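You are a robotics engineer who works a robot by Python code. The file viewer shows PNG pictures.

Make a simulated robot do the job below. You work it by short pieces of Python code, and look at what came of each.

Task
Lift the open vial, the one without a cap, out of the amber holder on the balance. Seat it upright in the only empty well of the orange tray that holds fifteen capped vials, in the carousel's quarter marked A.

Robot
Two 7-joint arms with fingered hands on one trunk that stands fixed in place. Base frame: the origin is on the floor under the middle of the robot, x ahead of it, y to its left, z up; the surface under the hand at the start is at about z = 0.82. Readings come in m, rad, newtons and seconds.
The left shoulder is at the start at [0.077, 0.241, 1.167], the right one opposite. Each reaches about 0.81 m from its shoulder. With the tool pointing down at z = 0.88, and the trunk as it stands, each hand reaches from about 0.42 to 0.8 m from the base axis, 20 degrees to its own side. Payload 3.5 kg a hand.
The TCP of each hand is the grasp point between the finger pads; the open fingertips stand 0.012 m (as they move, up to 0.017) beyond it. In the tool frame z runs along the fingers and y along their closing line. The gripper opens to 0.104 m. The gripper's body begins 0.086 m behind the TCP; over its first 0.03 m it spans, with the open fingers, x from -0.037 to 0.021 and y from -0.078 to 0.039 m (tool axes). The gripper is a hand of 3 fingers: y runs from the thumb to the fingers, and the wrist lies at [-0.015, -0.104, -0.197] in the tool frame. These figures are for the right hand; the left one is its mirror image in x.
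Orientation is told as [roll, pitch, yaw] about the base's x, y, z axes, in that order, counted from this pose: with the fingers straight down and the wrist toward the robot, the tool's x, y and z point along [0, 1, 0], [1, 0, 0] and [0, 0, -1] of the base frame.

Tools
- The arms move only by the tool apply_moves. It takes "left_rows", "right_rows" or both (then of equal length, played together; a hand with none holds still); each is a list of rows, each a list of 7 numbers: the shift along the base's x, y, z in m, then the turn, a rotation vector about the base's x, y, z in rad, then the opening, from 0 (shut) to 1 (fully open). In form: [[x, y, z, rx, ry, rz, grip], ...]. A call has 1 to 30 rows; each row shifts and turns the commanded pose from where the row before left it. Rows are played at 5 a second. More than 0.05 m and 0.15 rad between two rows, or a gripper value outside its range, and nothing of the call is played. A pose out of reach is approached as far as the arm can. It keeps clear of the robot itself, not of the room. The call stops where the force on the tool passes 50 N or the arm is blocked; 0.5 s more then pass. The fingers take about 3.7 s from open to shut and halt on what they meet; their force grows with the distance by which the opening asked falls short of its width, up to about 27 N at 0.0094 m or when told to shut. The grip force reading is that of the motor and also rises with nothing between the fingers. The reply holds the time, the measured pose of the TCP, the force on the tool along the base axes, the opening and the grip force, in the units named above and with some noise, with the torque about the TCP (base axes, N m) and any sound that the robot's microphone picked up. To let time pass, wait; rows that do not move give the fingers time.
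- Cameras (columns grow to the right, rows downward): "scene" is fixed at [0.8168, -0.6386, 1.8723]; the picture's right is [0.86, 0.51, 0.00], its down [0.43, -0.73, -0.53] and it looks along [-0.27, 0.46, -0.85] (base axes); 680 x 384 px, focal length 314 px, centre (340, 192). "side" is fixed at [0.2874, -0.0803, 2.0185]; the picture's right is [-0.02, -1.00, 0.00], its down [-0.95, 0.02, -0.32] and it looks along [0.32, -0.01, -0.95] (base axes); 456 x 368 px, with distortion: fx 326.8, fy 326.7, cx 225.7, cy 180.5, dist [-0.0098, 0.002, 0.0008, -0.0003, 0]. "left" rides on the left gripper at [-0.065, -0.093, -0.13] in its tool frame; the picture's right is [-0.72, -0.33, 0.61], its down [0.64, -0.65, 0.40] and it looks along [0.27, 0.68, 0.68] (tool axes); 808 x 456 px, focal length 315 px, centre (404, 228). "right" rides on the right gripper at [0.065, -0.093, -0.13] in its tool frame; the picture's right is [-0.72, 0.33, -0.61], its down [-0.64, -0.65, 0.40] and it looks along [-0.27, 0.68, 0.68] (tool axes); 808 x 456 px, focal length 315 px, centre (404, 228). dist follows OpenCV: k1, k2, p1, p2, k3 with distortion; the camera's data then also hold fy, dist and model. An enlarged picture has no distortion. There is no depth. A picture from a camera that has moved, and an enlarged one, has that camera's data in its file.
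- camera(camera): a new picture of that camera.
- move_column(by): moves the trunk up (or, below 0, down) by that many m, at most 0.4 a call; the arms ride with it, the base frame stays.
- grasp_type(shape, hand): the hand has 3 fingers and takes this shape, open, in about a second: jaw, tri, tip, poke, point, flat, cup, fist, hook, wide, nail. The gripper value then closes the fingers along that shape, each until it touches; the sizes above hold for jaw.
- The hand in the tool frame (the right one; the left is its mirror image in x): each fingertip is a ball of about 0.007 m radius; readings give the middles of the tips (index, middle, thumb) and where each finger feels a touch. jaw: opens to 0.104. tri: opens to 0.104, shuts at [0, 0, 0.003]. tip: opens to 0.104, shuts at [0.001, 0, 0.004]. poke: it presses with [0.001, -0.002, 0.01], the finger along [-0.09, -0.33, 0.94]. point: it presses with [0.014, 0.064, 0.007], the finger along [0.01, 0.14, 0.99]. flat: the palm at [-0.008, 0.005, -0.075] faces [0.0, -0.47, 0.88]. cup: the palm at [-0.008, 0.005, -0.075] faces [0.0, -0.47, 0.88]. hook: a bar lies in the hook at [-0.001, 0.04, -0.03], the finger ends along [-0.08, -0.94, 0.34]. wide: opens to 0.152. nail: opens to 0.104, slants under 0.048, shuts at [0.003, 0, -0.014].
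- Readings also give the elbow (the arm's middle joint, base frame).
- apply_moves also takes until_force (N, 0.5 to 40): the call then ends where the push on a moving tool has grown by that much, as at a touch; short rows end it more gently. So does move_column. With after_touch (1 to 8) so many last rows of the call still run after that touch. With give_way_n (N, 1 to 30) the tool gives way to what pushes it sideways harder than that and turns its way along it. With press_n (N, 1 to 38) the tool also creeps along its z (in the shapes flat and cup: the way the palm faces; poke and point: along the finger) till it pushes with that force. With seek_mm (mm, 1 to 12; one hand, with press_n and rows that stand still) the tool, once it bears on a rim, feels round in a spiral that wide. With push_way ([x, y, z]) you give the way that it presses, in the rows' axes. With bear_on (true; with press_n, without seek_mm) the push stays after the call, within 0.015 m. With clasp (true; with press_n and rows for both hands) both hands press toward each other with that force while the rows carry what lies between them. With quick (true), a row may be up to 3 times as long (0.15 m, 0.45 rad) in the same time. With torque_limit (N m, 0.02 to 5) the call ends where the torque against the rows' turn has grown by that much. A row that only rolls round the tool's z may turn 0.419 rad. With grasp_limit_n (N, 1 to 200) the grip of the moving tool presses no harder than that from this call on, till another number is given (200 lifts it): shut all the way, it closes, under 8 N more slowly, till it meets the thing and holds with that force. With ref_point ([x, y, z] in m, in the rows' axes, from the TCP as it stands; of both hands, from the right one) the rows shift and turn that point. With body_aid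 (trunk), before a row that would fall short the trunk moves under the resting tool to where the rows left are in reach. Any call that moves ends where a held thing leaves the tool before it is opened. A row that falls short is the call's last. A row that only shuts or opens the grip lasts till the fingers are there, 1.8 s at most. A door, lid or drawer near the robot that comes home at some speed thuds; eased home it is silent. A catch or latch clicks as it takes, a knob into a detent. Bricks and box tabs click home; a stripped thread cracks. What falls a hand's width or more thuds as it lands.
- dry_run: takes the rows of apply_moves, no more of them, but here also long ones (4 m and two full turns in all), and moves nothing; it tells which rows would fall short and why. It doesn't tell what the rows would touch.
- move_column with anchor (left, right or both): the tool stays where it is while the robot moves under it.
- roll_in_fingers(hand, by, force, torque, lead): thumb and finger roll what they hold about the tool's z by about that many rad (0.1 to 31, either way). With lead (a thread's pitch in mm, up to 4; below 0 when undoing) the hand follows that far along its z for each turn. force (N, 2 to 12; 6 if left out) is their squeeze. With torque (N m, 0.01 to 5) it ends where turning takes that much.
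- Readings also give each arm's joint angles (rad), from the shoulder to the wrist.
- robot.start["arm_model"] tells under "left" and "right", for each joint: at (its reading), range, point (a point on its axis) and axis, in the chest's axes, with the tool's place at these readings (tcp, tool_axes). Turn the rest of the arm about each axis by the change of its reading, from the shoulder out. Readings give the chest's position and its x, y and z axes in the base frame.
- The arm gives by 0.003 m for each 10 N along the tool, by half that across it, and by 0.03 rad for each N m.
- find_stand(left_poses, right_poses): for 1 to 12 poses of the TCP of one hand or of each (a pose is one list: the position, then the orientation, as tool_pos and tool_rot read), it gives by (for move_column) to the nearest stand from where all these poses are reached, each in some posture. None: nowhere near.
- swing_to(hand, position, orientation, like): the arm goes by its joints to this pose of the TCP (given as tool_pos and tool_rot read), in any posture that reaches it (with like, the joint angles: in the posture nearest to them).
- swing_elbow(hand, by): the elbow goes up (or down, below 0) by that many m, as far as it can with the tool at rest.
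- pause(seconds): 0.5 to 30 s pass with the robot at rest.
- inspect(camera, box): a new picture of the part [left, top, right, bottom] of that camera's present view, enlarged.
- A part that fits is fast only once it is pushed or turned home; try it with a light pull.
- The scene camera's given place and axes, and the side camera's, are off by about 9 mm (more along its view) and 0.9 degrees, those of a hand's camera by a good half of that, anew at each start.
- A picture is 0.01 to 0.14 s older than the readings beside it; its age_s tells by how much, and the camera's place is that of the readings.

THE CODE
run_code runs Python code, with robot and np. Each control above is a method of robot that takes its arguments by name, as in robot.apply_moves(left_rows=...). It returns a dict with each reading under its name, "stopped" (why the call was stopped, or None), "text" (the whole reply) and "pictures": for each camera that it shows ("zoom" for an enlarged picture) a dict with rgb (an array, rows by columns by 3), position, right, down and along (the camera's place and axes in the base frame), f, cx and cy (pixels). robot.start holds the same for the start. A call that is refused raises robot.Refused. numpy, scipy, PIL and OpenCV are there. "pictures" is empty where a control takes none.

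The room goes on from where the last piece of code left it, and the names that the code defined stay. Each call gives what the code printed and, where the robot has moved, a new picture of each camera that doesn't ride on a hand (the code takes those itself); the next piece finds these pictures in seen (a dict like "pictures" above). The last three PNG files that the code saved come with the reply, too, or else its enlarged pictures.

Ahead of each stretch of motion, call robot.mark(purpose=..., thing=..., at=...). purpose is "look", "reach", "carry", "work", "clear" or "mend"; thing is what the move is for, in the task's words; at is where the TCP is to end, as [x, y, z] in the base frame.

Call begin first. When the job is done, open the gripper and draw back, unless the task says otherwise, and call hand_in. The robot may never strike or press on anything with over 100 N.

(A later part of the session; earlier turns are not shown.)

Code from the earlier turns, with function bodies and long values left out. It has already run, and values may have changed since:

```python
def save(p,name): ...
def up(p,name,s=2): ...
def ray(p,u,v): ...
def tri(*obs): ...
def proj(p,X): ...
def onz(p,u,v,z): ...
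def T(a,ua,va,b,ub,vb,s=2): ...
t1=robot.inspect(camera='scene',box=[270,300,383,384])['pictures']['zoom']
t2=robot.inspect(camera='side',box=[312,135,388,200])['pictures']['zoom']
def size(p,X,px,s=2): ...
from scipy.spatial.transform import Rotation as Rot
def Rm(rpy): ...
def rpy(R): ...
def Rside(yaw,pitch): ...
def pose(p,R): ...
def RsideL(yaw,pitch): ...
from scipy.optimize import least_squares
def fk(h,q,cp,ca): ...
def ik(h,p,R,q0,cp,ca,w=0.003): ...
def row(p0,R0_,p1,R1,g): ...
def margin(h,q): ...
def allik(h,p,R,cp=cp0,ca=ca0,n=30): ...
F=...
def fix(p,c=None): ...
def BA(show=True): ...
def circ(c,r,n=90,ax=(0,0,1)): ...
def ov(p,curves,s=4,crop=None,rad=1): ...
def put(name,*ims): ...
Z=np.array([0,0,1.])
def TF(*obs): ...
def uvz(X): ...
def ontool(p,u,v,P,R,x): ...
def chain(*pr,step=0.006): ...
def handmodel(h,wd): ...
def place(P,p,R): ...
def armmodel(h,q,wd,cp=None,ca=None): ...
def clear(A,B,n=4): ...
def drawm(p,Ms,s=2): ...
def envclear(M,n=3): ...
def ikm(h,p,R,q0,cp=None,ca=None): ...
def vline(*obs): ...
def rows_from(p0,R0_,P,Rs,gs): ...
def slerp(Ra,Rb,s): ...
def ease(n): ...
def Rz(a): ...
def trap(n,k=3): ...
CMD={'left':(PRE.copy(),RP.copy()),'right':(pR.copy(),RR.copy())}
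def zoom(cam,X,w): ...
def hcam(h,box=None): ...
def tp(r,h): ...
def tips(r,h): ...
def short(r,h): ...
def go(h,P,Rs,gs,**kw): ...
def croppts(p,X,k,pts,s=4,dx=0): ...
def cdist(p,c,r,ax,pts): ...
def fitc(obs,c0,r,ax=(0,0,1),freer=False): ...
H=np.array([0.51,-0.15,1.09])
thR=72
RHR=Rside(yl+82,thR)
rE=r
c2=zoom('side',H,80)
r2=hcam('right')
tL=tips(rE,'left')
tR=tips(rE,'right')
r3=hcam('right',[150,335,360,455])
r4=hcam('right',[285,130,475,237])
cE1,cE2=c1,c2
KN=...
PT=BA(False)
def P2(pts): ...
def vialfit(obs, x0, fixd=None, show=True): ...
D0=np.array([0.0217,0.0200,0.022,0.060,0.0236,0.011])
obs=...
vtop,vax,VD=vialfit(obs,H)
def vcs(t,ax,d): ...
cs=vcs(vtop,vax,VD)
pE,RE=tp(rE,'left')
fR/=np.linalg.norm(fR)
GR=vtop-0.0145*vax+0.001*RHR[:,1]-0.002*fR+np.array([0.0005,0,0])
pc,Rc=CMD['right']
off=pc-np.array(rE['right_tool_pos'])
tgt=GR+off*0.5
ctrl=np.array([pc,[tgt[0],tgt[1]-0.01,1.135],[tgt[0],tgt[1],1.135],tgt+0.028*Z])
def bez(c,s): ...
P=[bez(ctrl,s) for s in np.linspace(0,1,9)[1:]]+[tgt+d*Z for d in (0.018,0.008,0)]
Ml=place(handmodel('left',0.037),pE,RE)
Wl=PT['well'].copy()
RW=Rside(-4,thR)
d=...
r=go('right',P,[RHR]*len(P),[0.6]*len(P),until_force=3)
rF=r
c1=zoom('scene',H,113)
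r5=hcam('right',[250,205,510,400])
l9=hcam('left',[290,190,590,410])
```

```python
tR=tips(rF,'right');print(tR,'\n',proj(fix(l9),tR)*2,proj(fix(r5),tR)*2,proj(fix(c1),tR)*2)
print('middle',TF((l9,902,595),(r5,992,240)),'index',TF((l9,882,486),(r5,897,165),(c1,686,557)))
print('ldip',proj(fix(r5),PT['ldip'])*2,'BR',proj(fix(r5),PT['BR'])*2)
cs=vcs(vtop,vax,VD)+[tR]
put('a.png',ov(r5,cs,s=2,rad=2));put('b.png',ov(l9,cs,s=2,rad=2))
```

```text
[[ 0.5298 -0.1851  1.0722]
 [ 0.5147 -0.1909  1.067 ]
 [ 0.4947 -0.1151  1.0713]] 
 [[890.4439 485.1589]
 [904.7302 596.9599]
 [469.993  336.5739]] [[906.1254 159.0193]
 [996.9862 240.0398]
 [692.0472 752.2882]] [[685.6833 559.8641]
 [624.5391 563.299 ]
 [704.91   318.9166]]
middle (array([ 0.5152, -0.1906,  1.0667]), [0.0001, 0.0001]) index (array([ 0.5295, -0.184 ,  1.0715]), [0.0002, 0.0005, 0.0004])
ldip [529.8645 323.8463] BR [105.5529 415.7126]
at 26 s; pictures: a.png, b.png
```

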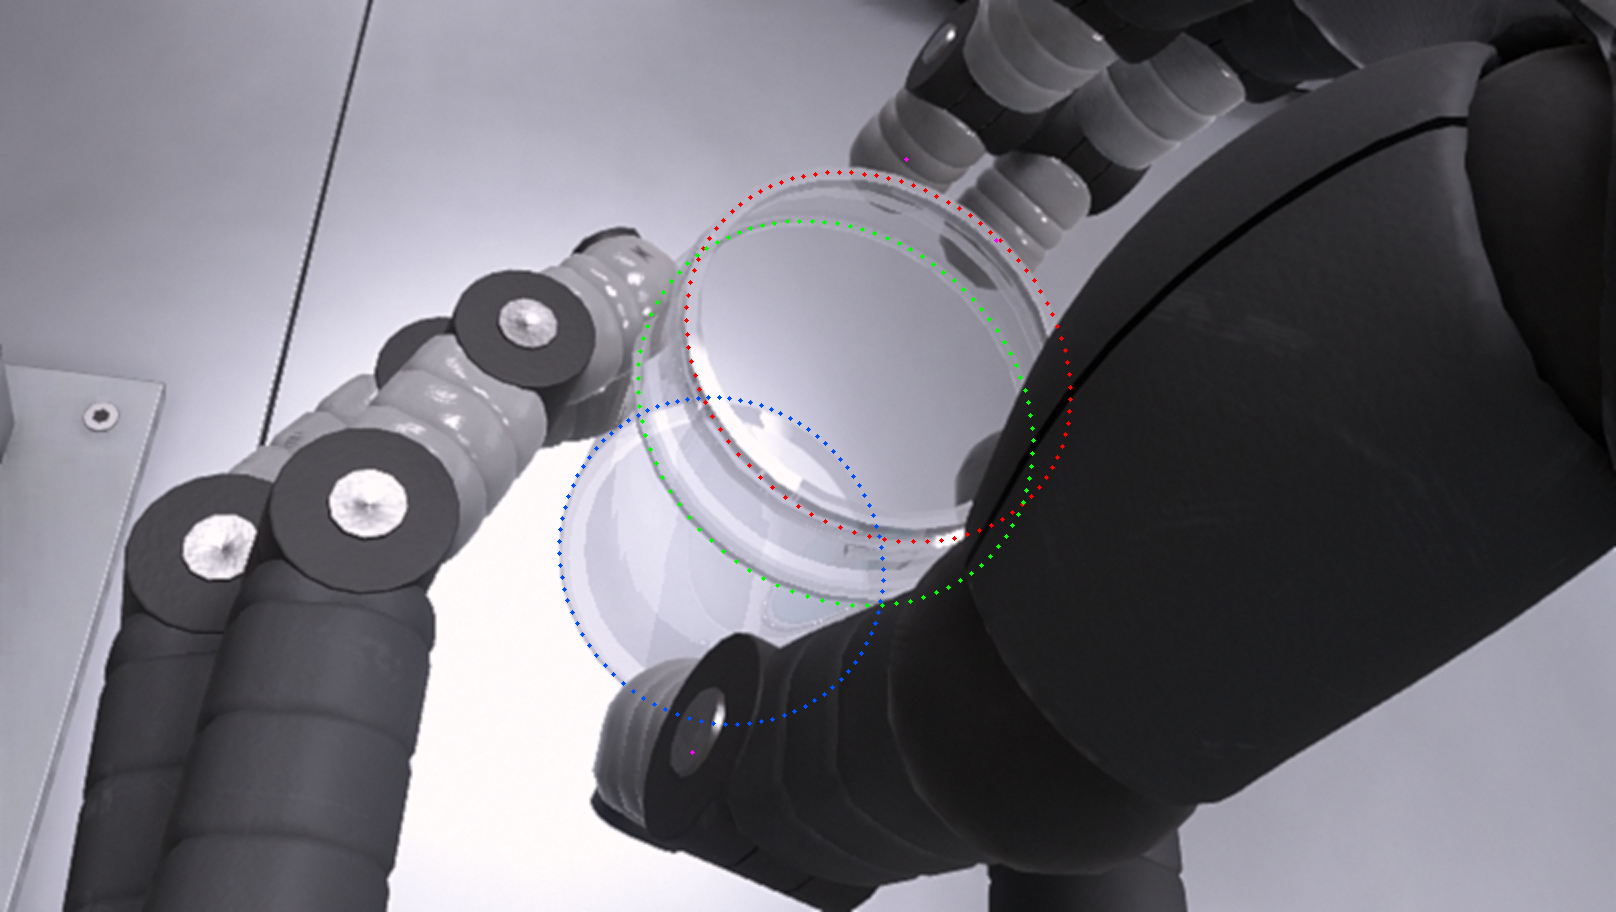

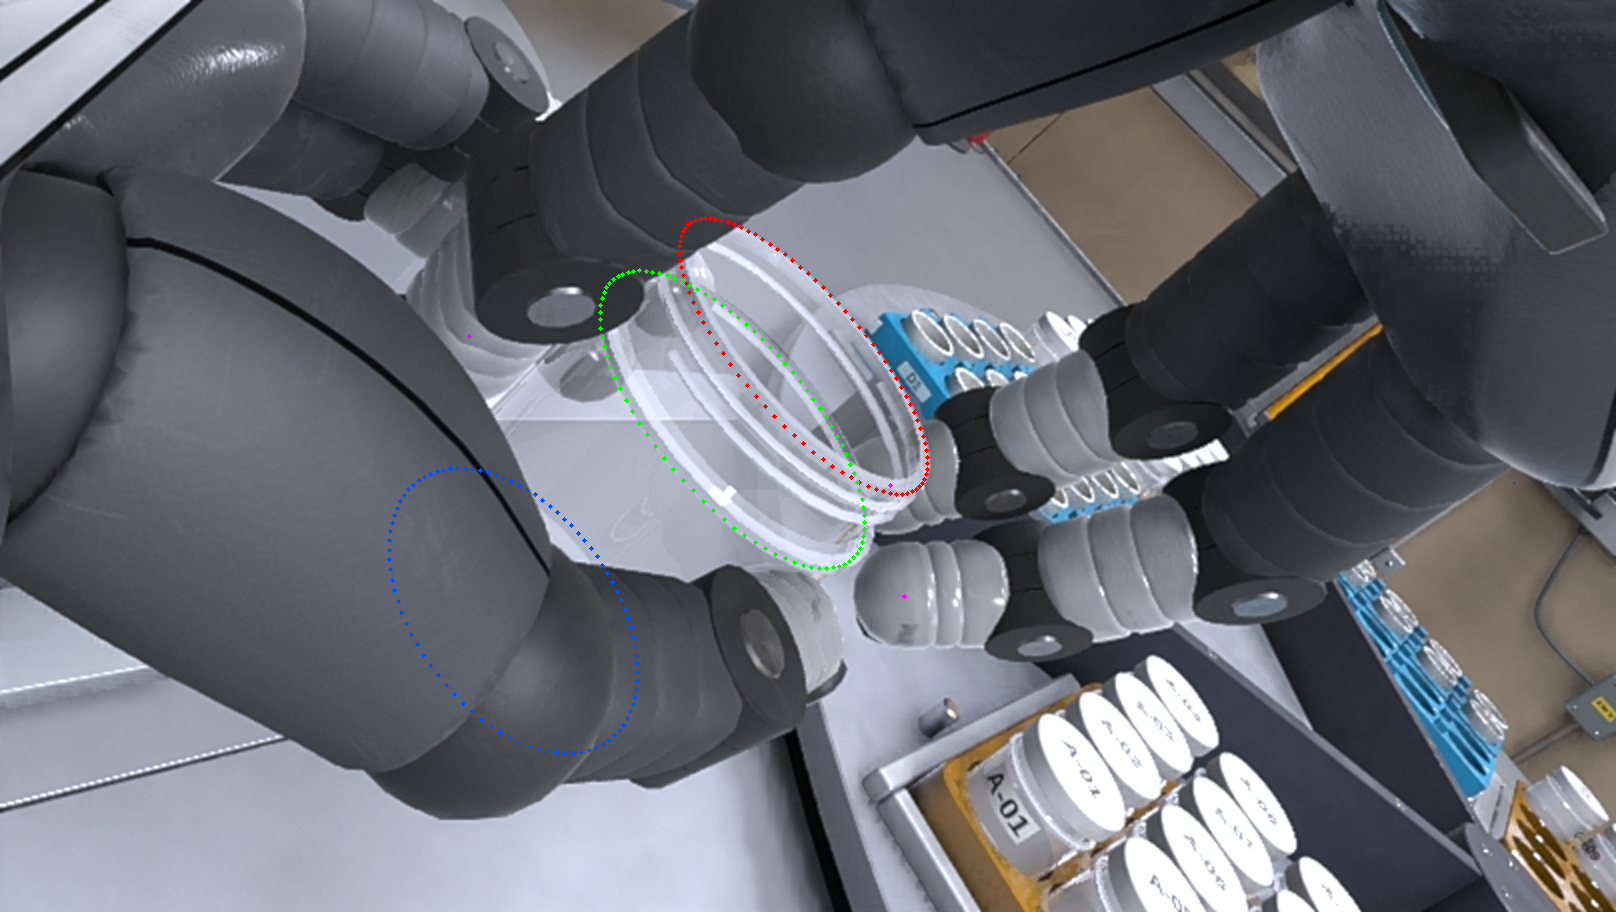

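```python
pc,Rc=CMD['right']
robot.mark(purpose='reach',thing='the open vial in the left hand',at=[float(a) for a in pc])
r=go('right',[pc],[Rc],[0.0],grasp_limit_n=10);print(r['text']);rG=r
c1=zoom('scene',H,113);r5=hcam('right',[250,205,510,400]);l9=hcam('left',[290,190,590,410])
cs=vcs(vtop,vax,VD)
put('a.png',ov(r5,cs,s=2,rad=2));put('b.png',ov(l9,cs,s=2,rad=2))
```

```text
clock: 27.6
left_tool_pos: [0.5115, -0.1491, 1.067]
left_tool_rot: [-1.467, -0.003, 0.527]
left_force: [-0.4, 1.0, 0.0]
left_mean force: [-0.32, 0.68, -0.12]
left_ft_torque: [-0.02, -0.03, 0.01]
left_grip_width: 0.0365
left_grasp_force: 9.8
left_shape: jaw
left_fingertips: [[-0.0059, 0.0241, 0.004], [0.0103, 0.0249, 0.0045], [0.0, -0.0282, 0.0028]]
left_touch: [[-0.006, 0.0203, 0.0035], [0.0092, 0.0204, 0.0052], [0.0003, -0.0218, 0.0019]]
left_joint angles: [0.82, -0.019, -1.103, 1.93, -0.489, -1.189, 2.4]
left_elbow: [0.2729, 0.2099, 0.9383]
right_tool_pos: [0.5092, -0.1524, 1.074]
right_tool_rot: [0.31, -0.001, -1.187]
right_force: [0.2, -1.8, -0.4]
right_mean force: [0.49, -0.79, 0.16]
right_ft_torque: [0.02, -0.01, -0.03]
right_grip_width: 0.0342
right_grasp_force: 7.1
right_shape: jaw
right_fingertips: [[0.0059, 0.0239, 0.0044], [-0.0112, 0.0236, 0.0044], [0.0007, -0.0267, 0.0033]]
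right_touch: [[0.0059, 0.0198, 0.0045], [-0.0084, 0.0185, 0.0054], [0.0003, -0.0217, 0.0025]]
right_joint angles: [2.335, 0.433, -1.953, 1.958, -1.667, 1.707, -0.457]
right_elbow: [0.3162, -0.3428, 1.3216]
right joints allow a turn about the tool's z of: [4.014, -1.92]
trunk travel left (down, up): [-0.264, 0.49]
chest position: [0.0556, 0.0011, 1.1705]
chest axes: [[0.9876, 0.0, -0.1573], [0.0, 1.0, 0.0], [0.1573, 0.0, 0.9876]]
at 28 s; pictures: scene, side, a.png, b.png
```

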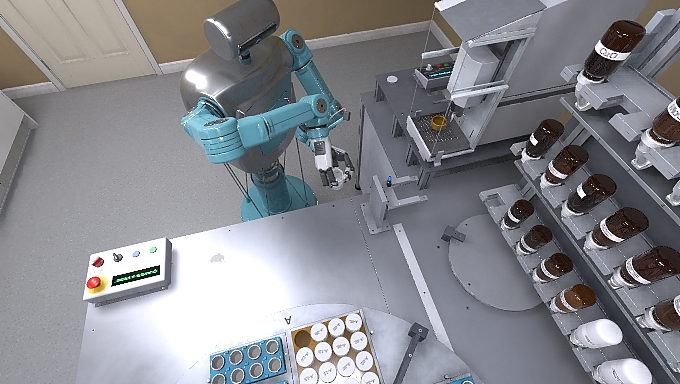

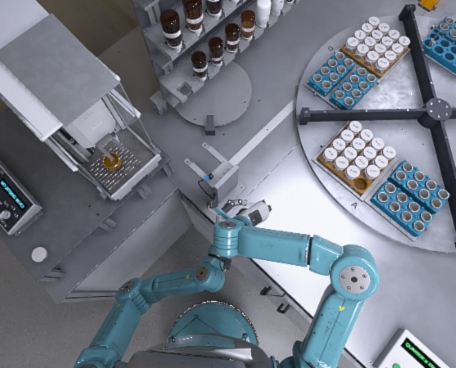

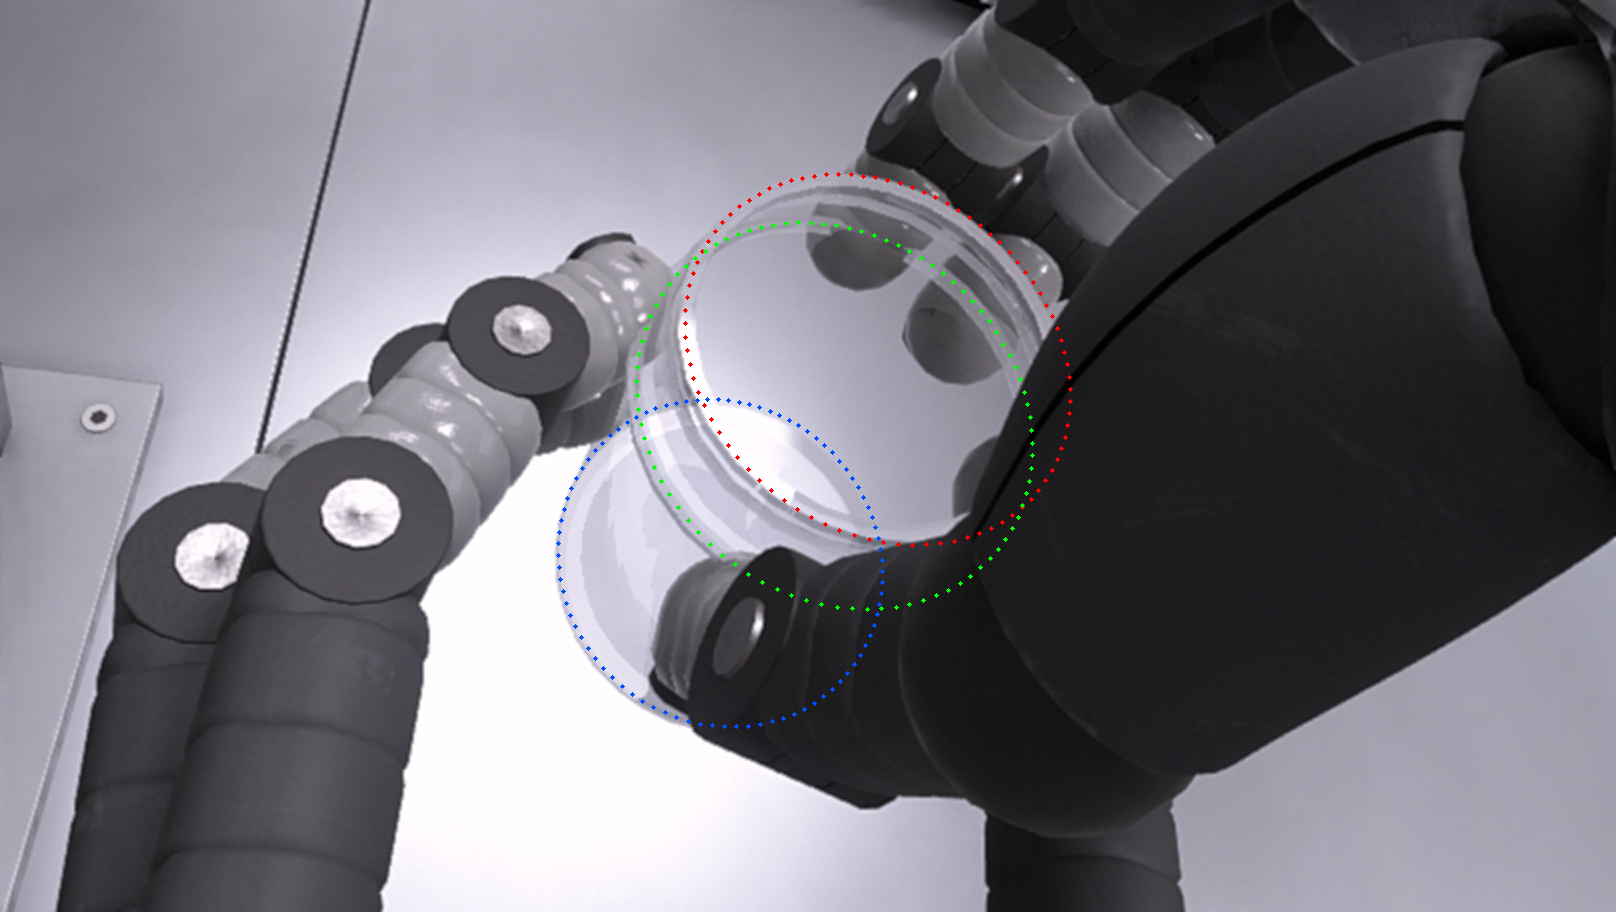

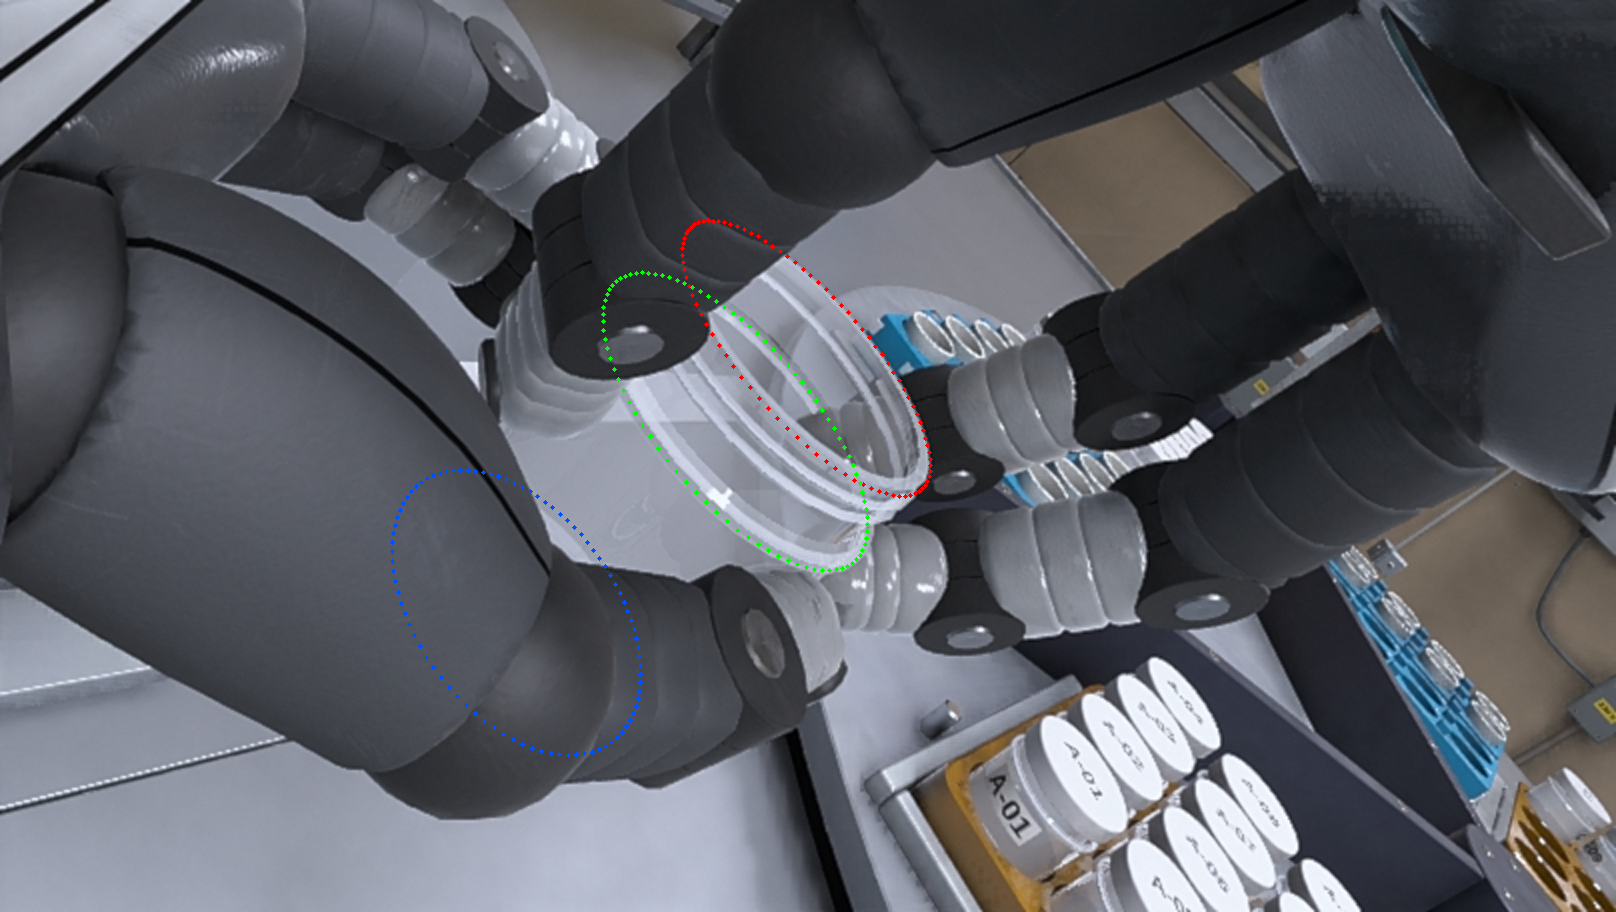

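```python
robot.mark(purpose='clear',thing='the open vial, now in the right hand',at=[float(a) for a in CMD['left'][0]])
r=robot.apply_moves(left_rows=[[0,0,0,0,0,0,0.65]],right_rows=[[0,0,0,0,0,0,0.0]]);print(r['text']);rH=r
c1=zoom('scene',H,113);r5=hcam('right',[250,205,510,400]);l9=hcam('left',[290,190,590,410])
put('a.png',ov(r5,cs,s=2,rad=2));put('b.png',ov(l9,cs,s=2,rad=2));put('c.png',ov(c1,cs,crop=(vtop-0.03*Z,400)))
```

```text
clock: 29.1
left_tool_pos: [0.5111, -0.1495, 1.0675]
left_tool_rot: [-1.467, -0.003, 0.525]
left_force: [-1.0, -0.9, 0.0]
left_mean force: [-0.07, 0.82, 0.42]
left_ft_torque: [-0.01, -0.03, 0.01]
left_grip_width: 0.0677
left_grasp_force: 0.1
left_shape: jaw
left_fingertips: [[-0.0062, 0.041, 0.0035], [0.0111, 0.0415, 0.0033], [-0.0001, -0.0417, 0.004]]
left_joint angles: [0.82, -0.019, -1.103, 1.929, -0.489, -1.189, 2.402]
left_elbow: [0.2729, 0.2099, 0.9383]
right_tool_pos: [0.5091, -0.152, 1.0741]
right_tool_rot: [0.31, -0.001, -1.187]
right_force: [-0.5, 0.1, -0.3]
right_mean force: [-0.02, -0.77, -0.12]
right_ft_torque: [0.02, -0.02, 0.01]
right_grip_width: 0.0337
right_grasp_force: 7.5
right_shape: jaw
right_fingertips: [[0.0057, 0.0228, 0.0049], [-0.0115, 0.0222, 0.0037], [0.0004, -0.0282, 0.0036]]
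right_touch: [[0.0057, 0.0182, 0.0047], [-0.0084, 0.0171, 0.0058], [-0.0002, -0.0215, 0.0027]]
right_joint angles: [2.335, 0.433, -1.951, 1.96, -1.667, 1.707, -0.457]
right_elbow: [0.3162, -0.3428, 1.3216]
left joints allow a turn about the tool's z of: [6.283, -0.698]
right joints allow a turn about the tool's z of: [4.014, -1.92]
trunk travel left (down, up): [-0.264, 0.49]
chest position: [0.0556, 0.0011, 1.1705]
chest axes: [[0.9876, 0.0, -0.1573], [0.0, 1.0, 0.0], [0.1573, 0.0, 0.9876]]
at 29 s; pictures: scene, side, a.png, b.png, c.png
```

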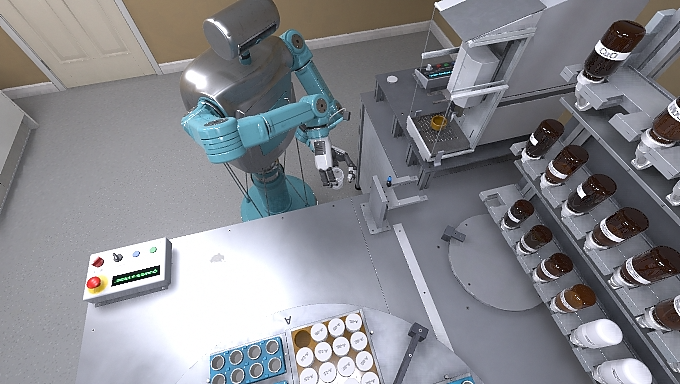

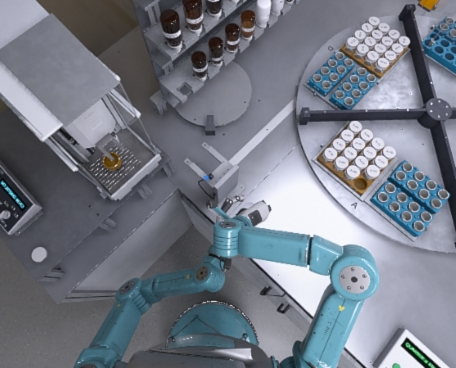

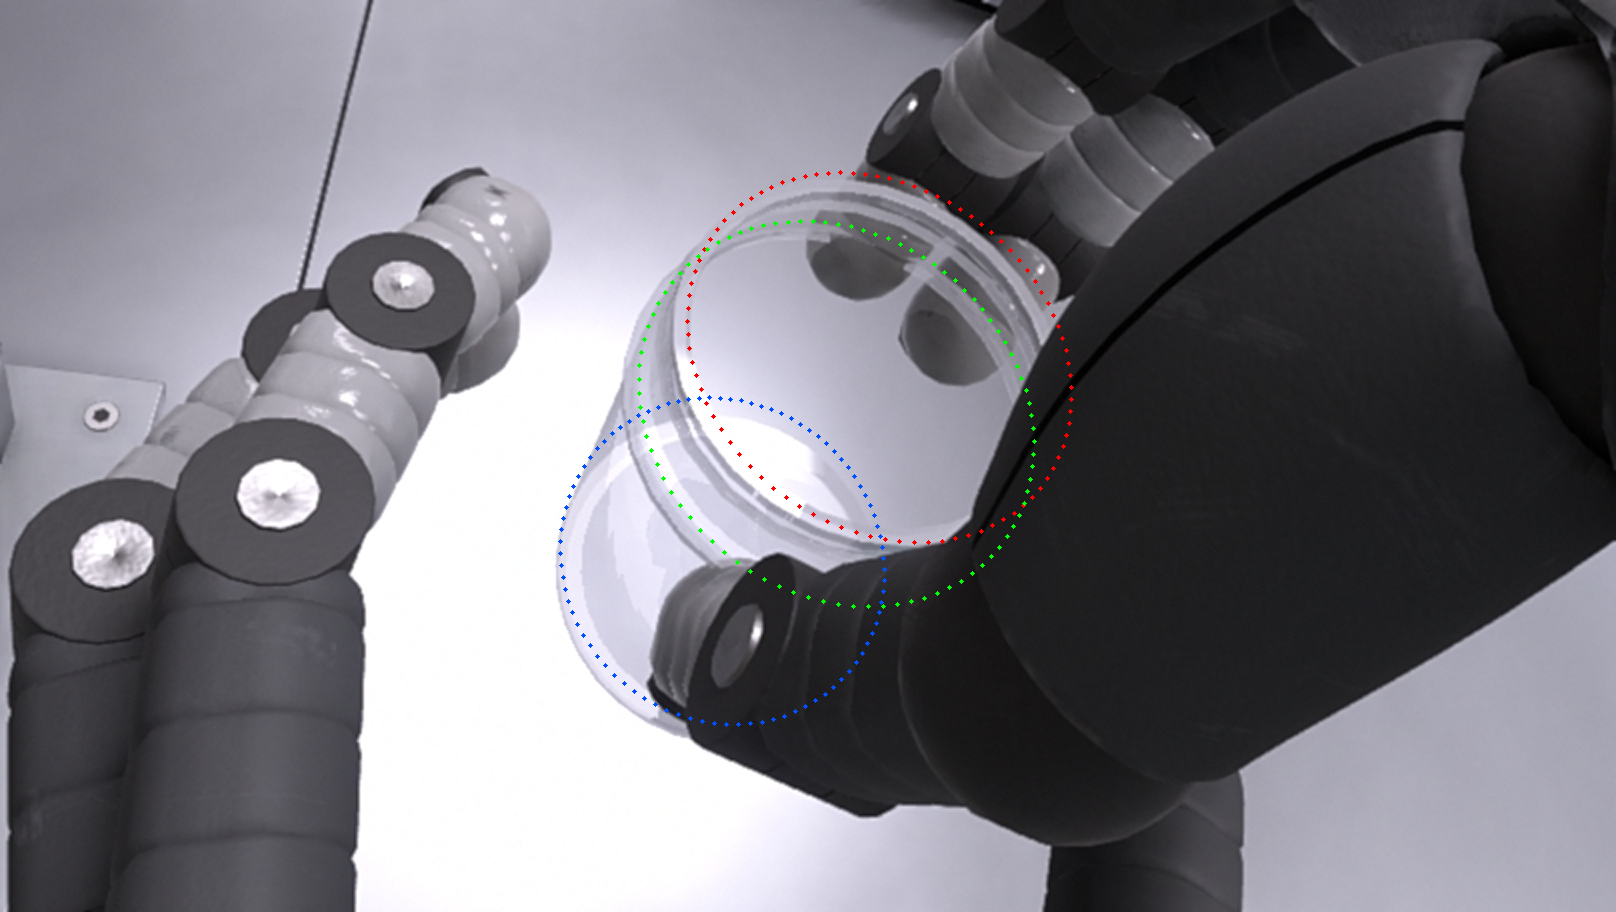

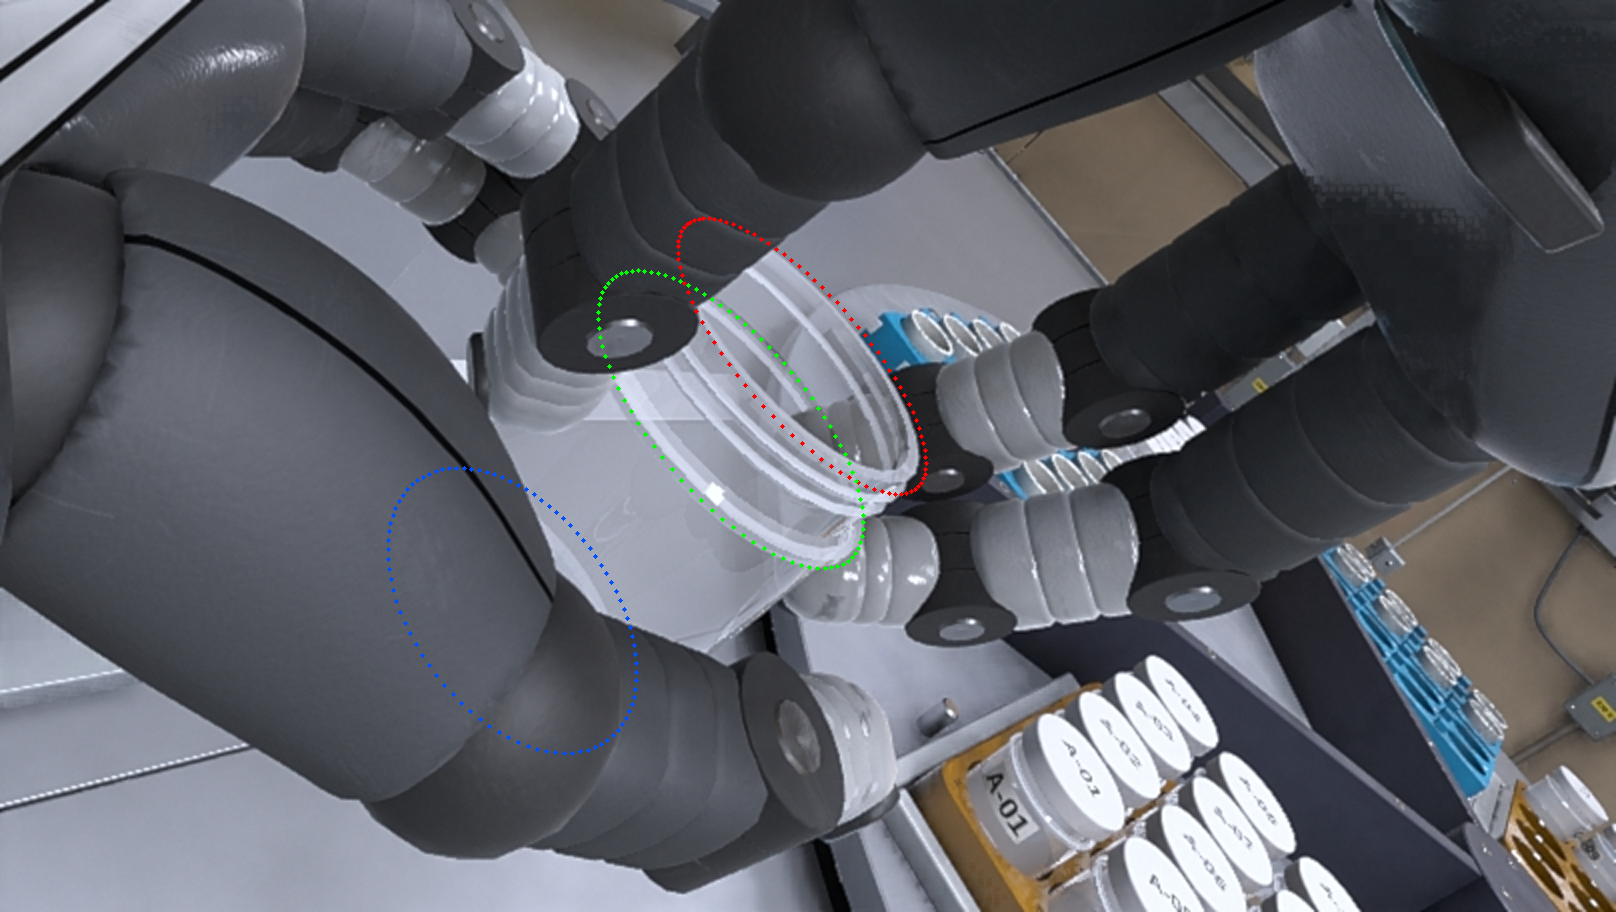

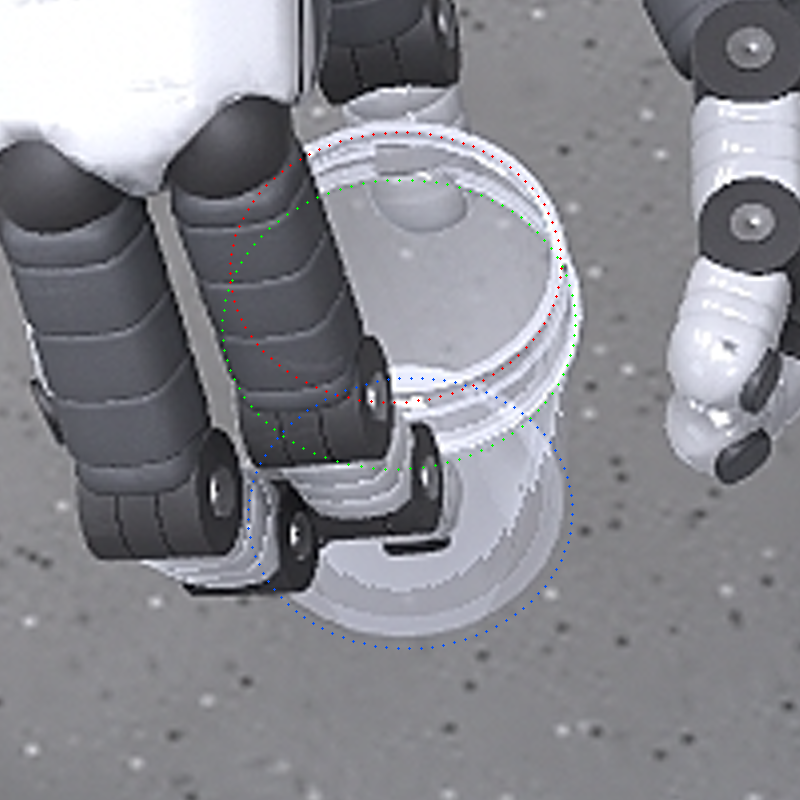

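```python
Xc=vtop-0.03*Z
obs=[(c1,croppts(c1,Xc,400,[(320,143),(400,124),(480,142),(540,195),(564,262),(545,330),(490,380),(420,395)]),'to'),
     (c1,croppts(c1,Xc,400,[(290,598),(340,626),(405,637),(470,625),(530,585),(562,530),(560,460)]),'bo'),
     (r5,P2([(557,555),(570,630),(610,692),(680,737),(580,465)]),'bo'),
     (r5,P2([(835,177),(760,193),(700,245),(673,330),(690,410),(745,487),(830,537),(910,550),(940,203),(1010,262)]),'to'),
     (l9,P2([(770,250),(840,312),(895,385),(920,450),(900,483),(850,478),(790,440),(735,380)]),'to')]
vtop2,vax2,_=vialfit(obs,vtop,fixd=VD)
pH,RH=tp(rH,'right');tin=RH.T@(vtop2-pH);ain=RH.T@vax2;print(tin,ain)
def upright(R,ain):
    a=R@ain;v=np.cross(a,Z);return Rot.from_rotvec(v/np.linalg.norm(v)*np.arcsin(np.linalg.norm(v))).as_matrix()@R
RW=upright(Rside(-4,thR),ain);bin_=tin-ain*0.059
hov=np.r_[Wl[:2],0.927]-RW@bin_;print(hov,rpy(RW))
pc,Rc=CMD['right'];dirn=np.array([np.cos(np.radians(-62)),np.sin(np.radians(-62)),0])
ctrl=np.array([pc,pc+0.16*dirn+0.012*Z,hov+[-0.012,0.05,0.07],hov])
N=24;S=trap(N,5);P=[bez(ctrl,s) for s in S];Rs=[slerp(Rc,RW,(lambda t:t*t*(3-2*t))(np.clip((s-0.12)/0.86,0,1))) for s in S]
Ml=place(handmodel('left',0.0677),*tp(rH,'left'));w=[]
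for s in np.linspace(0,0.25,20):
    p=bez(ctrl,s);Mr=place(handmodel('right',0.036),p,Rc);Mr['vial']=np.array([[*(p+Rc@(tin-ain*d)),0.0235] for d in (0.015,0.025,0.035,0.045)]);w.append(clear(Ml,Mr,1)[0])
print(min(w))
rows=rows_from(pc,Rc,P+[hov-0.075*Z],Rs+[RW],[0]*30);print(np.linalg.norm(np.array(rows)[:,:3],axis=1).round(3))
d=robot.dry_run(right_rows=rows)['text'];print(d);assert d.startswith('every row') and min(w)[0]>0.005
robot.mark(purpose='carry',thing='the open vial, to the empty well of the orange tray A',at=[float(a) for a in hov-0.07*Z])
r=go('right',P,Rs,[0.0]*N);short(r,'right');rI=r
X=Wl+0.04*Z
c1=zoom('scene',X,113);c2=zoom('side',X,76);r6=hcam('right',[250,205,510,420])
up(c1,'a.png');up(c2,'b.png');up(r6,'c.png')
```

```text
top [ 0.5104 -0.1495  1.089 ] axis [ 0.0205 -0.0184  0.9996] bottom [ 0.5093 -0.1485  1.0316] dims [0.0217 0.02   0.022  0.06   0.0236 0.011 ] rms 0.4
[ 0.0066 -0.0018 -0.0135] [ 0.3165  0.0257 -0.9483]
[ 0.6426 -0.5822  0.9712] [ 0.3221 -0.0257 -1.6407]
(0.0085, 'thumb', 'vial')
[0.004 0.009 0.013 0.018 0.023 0.028 0.029 0.029 0.029 0.029 0.029 0.028 0.028 0.027 0.025 0.024 0.023 0.021 0.019 0.015 0.011 0.007 0.005 0.002 0.075]
every row is in reach
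right fingertips at the last pose, as now bent (base frame): [[0.648, -0.605, 0.894], [0.632, -0.603, 0.889], [0.645, -0.554, 0.892]]
clock: 34.2
right_tool_pos: [0.6417, -0.582, 0.9703]
right_tool_rot: [0.321, -0.029, -1.638]
right_force: [-0.1, 0.1, 0.2]
right_ft_torque: [0.04, 0.02, -0.03]
right_grip_width: 0.0337
right_grasp_force: 7.5
right_shape: jaw
right_fingertips: [[0.0057, 0.0228, 0.0049], [-0.0115, 0.0222, 0.0037], [0.0004, -0.0282, 0.0036]]
right_touch: [[0.0058, 0.0194, 0.0051], [-0.0078, 0.0175, 0.0047], [0.0009, -0.0218, 0.0025]]
right_joint angles: [1.944, 0.819, -2.126, 0.911, -1.96, 1.206, -1.161]
right_elbow: [0.2998, -0.4443, 1.2013]
right joints allow a turn about the tool's z of: [0.349, -1.222]
chest position: [0.0572, -0.001, 1.1686]
at 34 s; pictures: scene, side, a.png, b.png, c.png
```

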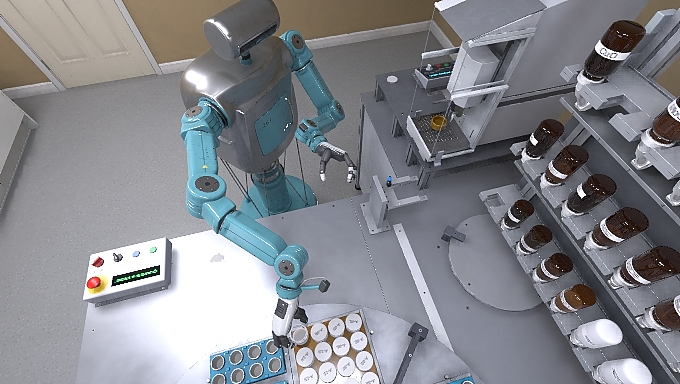

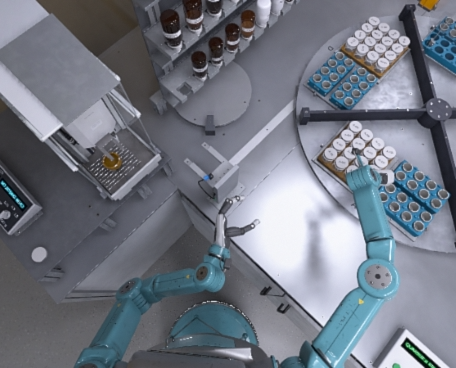

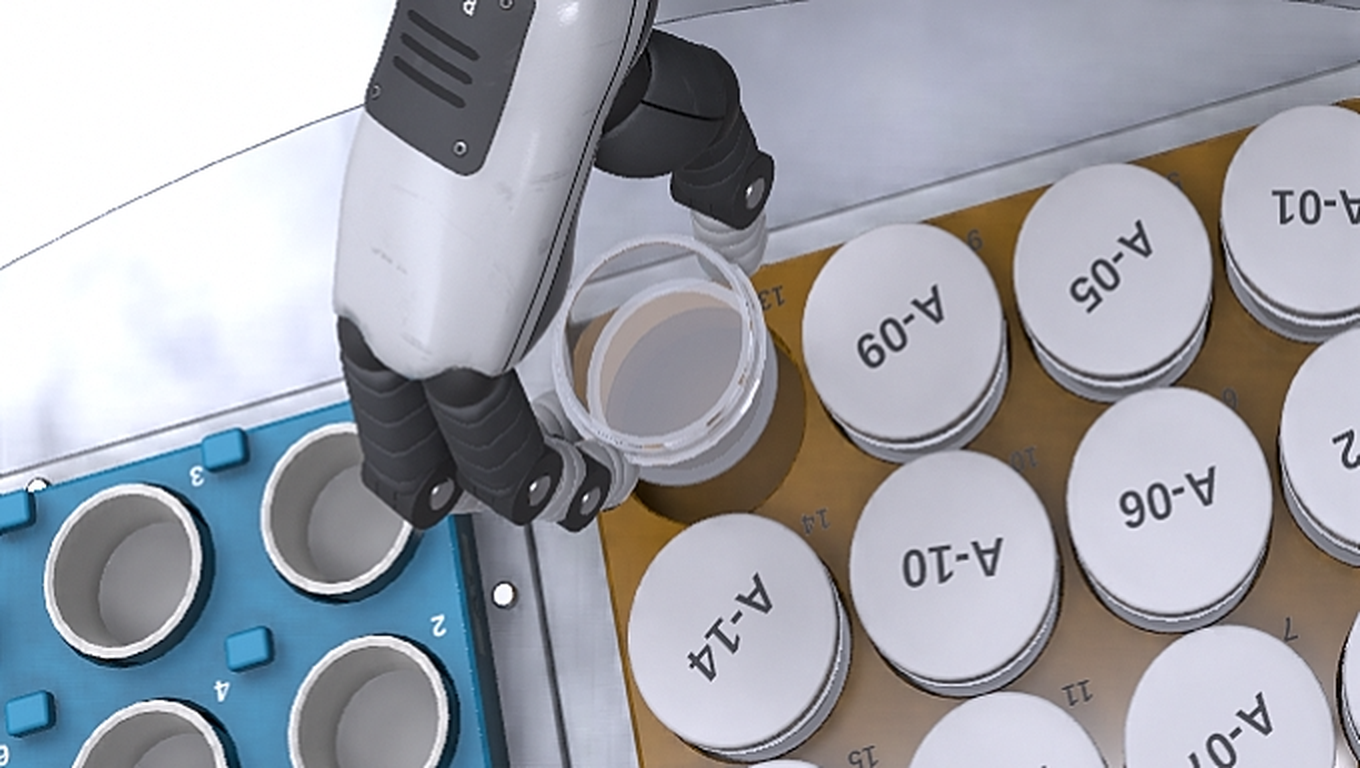

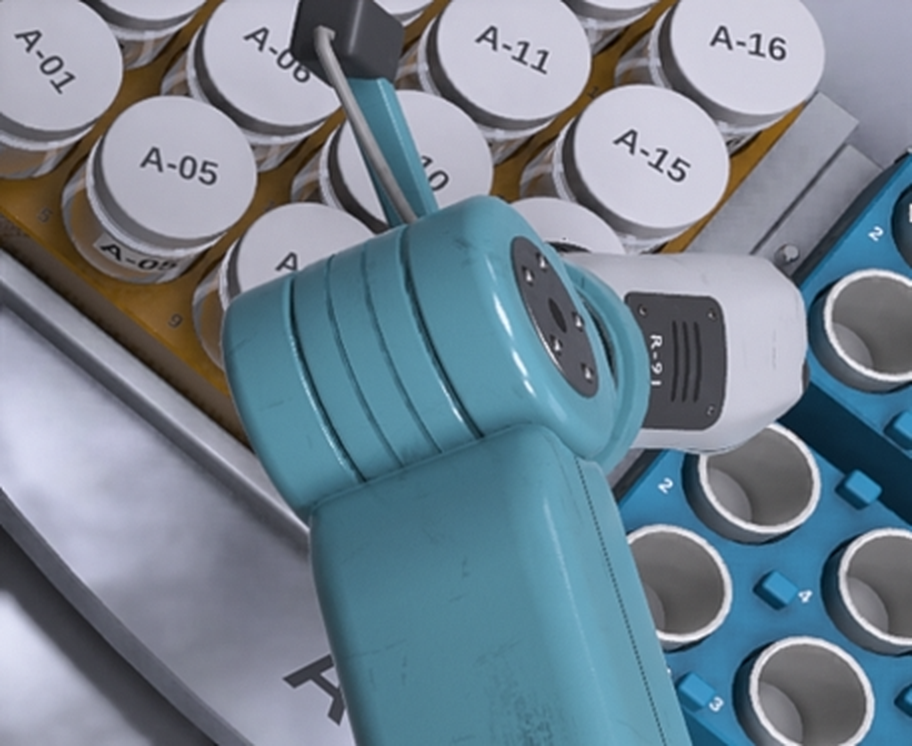

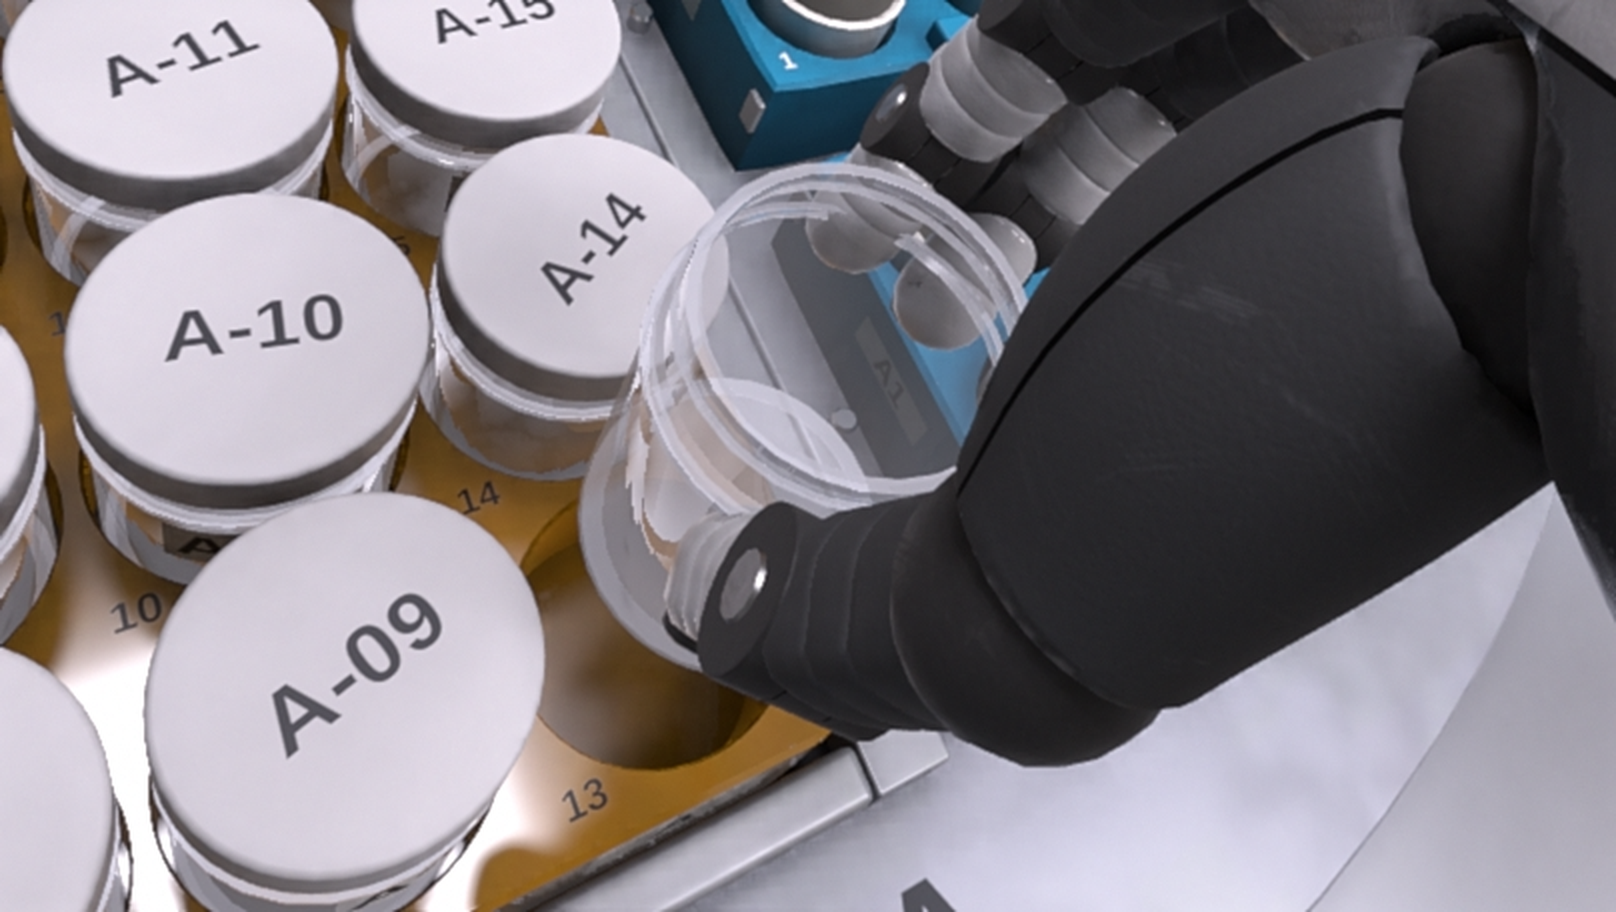

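```python
print('tube1',TF((t1,183,429),(t2,833,712),(r4,1369,281)))
pI,RI=tp(rI,'right');print('expected top',pI+RI@tin,RI@ain,'well',Wl)
obs=[(c1,P2([(665,234),(610,250),(570,295),(556,350),(575,412),(640,449),(700,432),(745,380),(756,325),(730,262)]),'to'),
     (c1,P2([(778,375),(768,420),(740,461),(700,483),(660,484),(690,278),(630,297),(592,350)]),'bo'),
     (r6,P2([(579,512),(592,575),(628,630),(690,668),(590,458)]),'bo'),
     (r6,P2([(830,160),(765,175),(710,222),(685,300),(700,372),(750,442),(825,486),(900,498),(925,184),(990,238)]),'to')]
vt3,va3,_=vialfit(obs,pI+RI@tin,fixd=VD)
wobs=[(c1,P2([(806,405),(798,450),(772,492),(745,512),(680,521),(640,503),(795,362)])),(r6,P2([(524,560),(545,526),(575,501),(545,722),(590,757),(650,770),(710,757),(762,715)])),
      (t2,P2([(503,548),(520,508),(565,489),(620,503),(654,565),(635,615),(590,632),(530,608)]))]
print('well fit',fitc(wobs,Wl,0.0245,freer=True))
cs=vcs(vt3,va3,VD)+[circ(Wl,0.0245),circ(PT['A09'],0.0235),circ(PT['A14'],0.0235)]
put('a.png',ov(c1,cs,crop=(X,450)));put('b.png',ov(r6,cs,s=2,rad=2))
```

```text
tube1 (array([ 0.6033, -0.6288,  0.9584]), [0.0129, 0.032, 0.0351])
expected top [ 0.6439 -0.5799  0.9851] [0.0013 0.0032 1.    ] well [ 0.6447 -0.5802  0.8817]
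top [ 0.6445 -0.579   0.9845] axis [0.012  0.0011 0.9999] bottom [ 0.6438 -0.5791  0.9271] dims [0.0217 0.02   0.022  0.06   0.0236 0.011 ] rms 0.34
well fit (array([ 0.6446, -0.5797,  0.8825,  0.0242]), np.float64(1.03))
at 34 s; pictures: a.png, b.png
```

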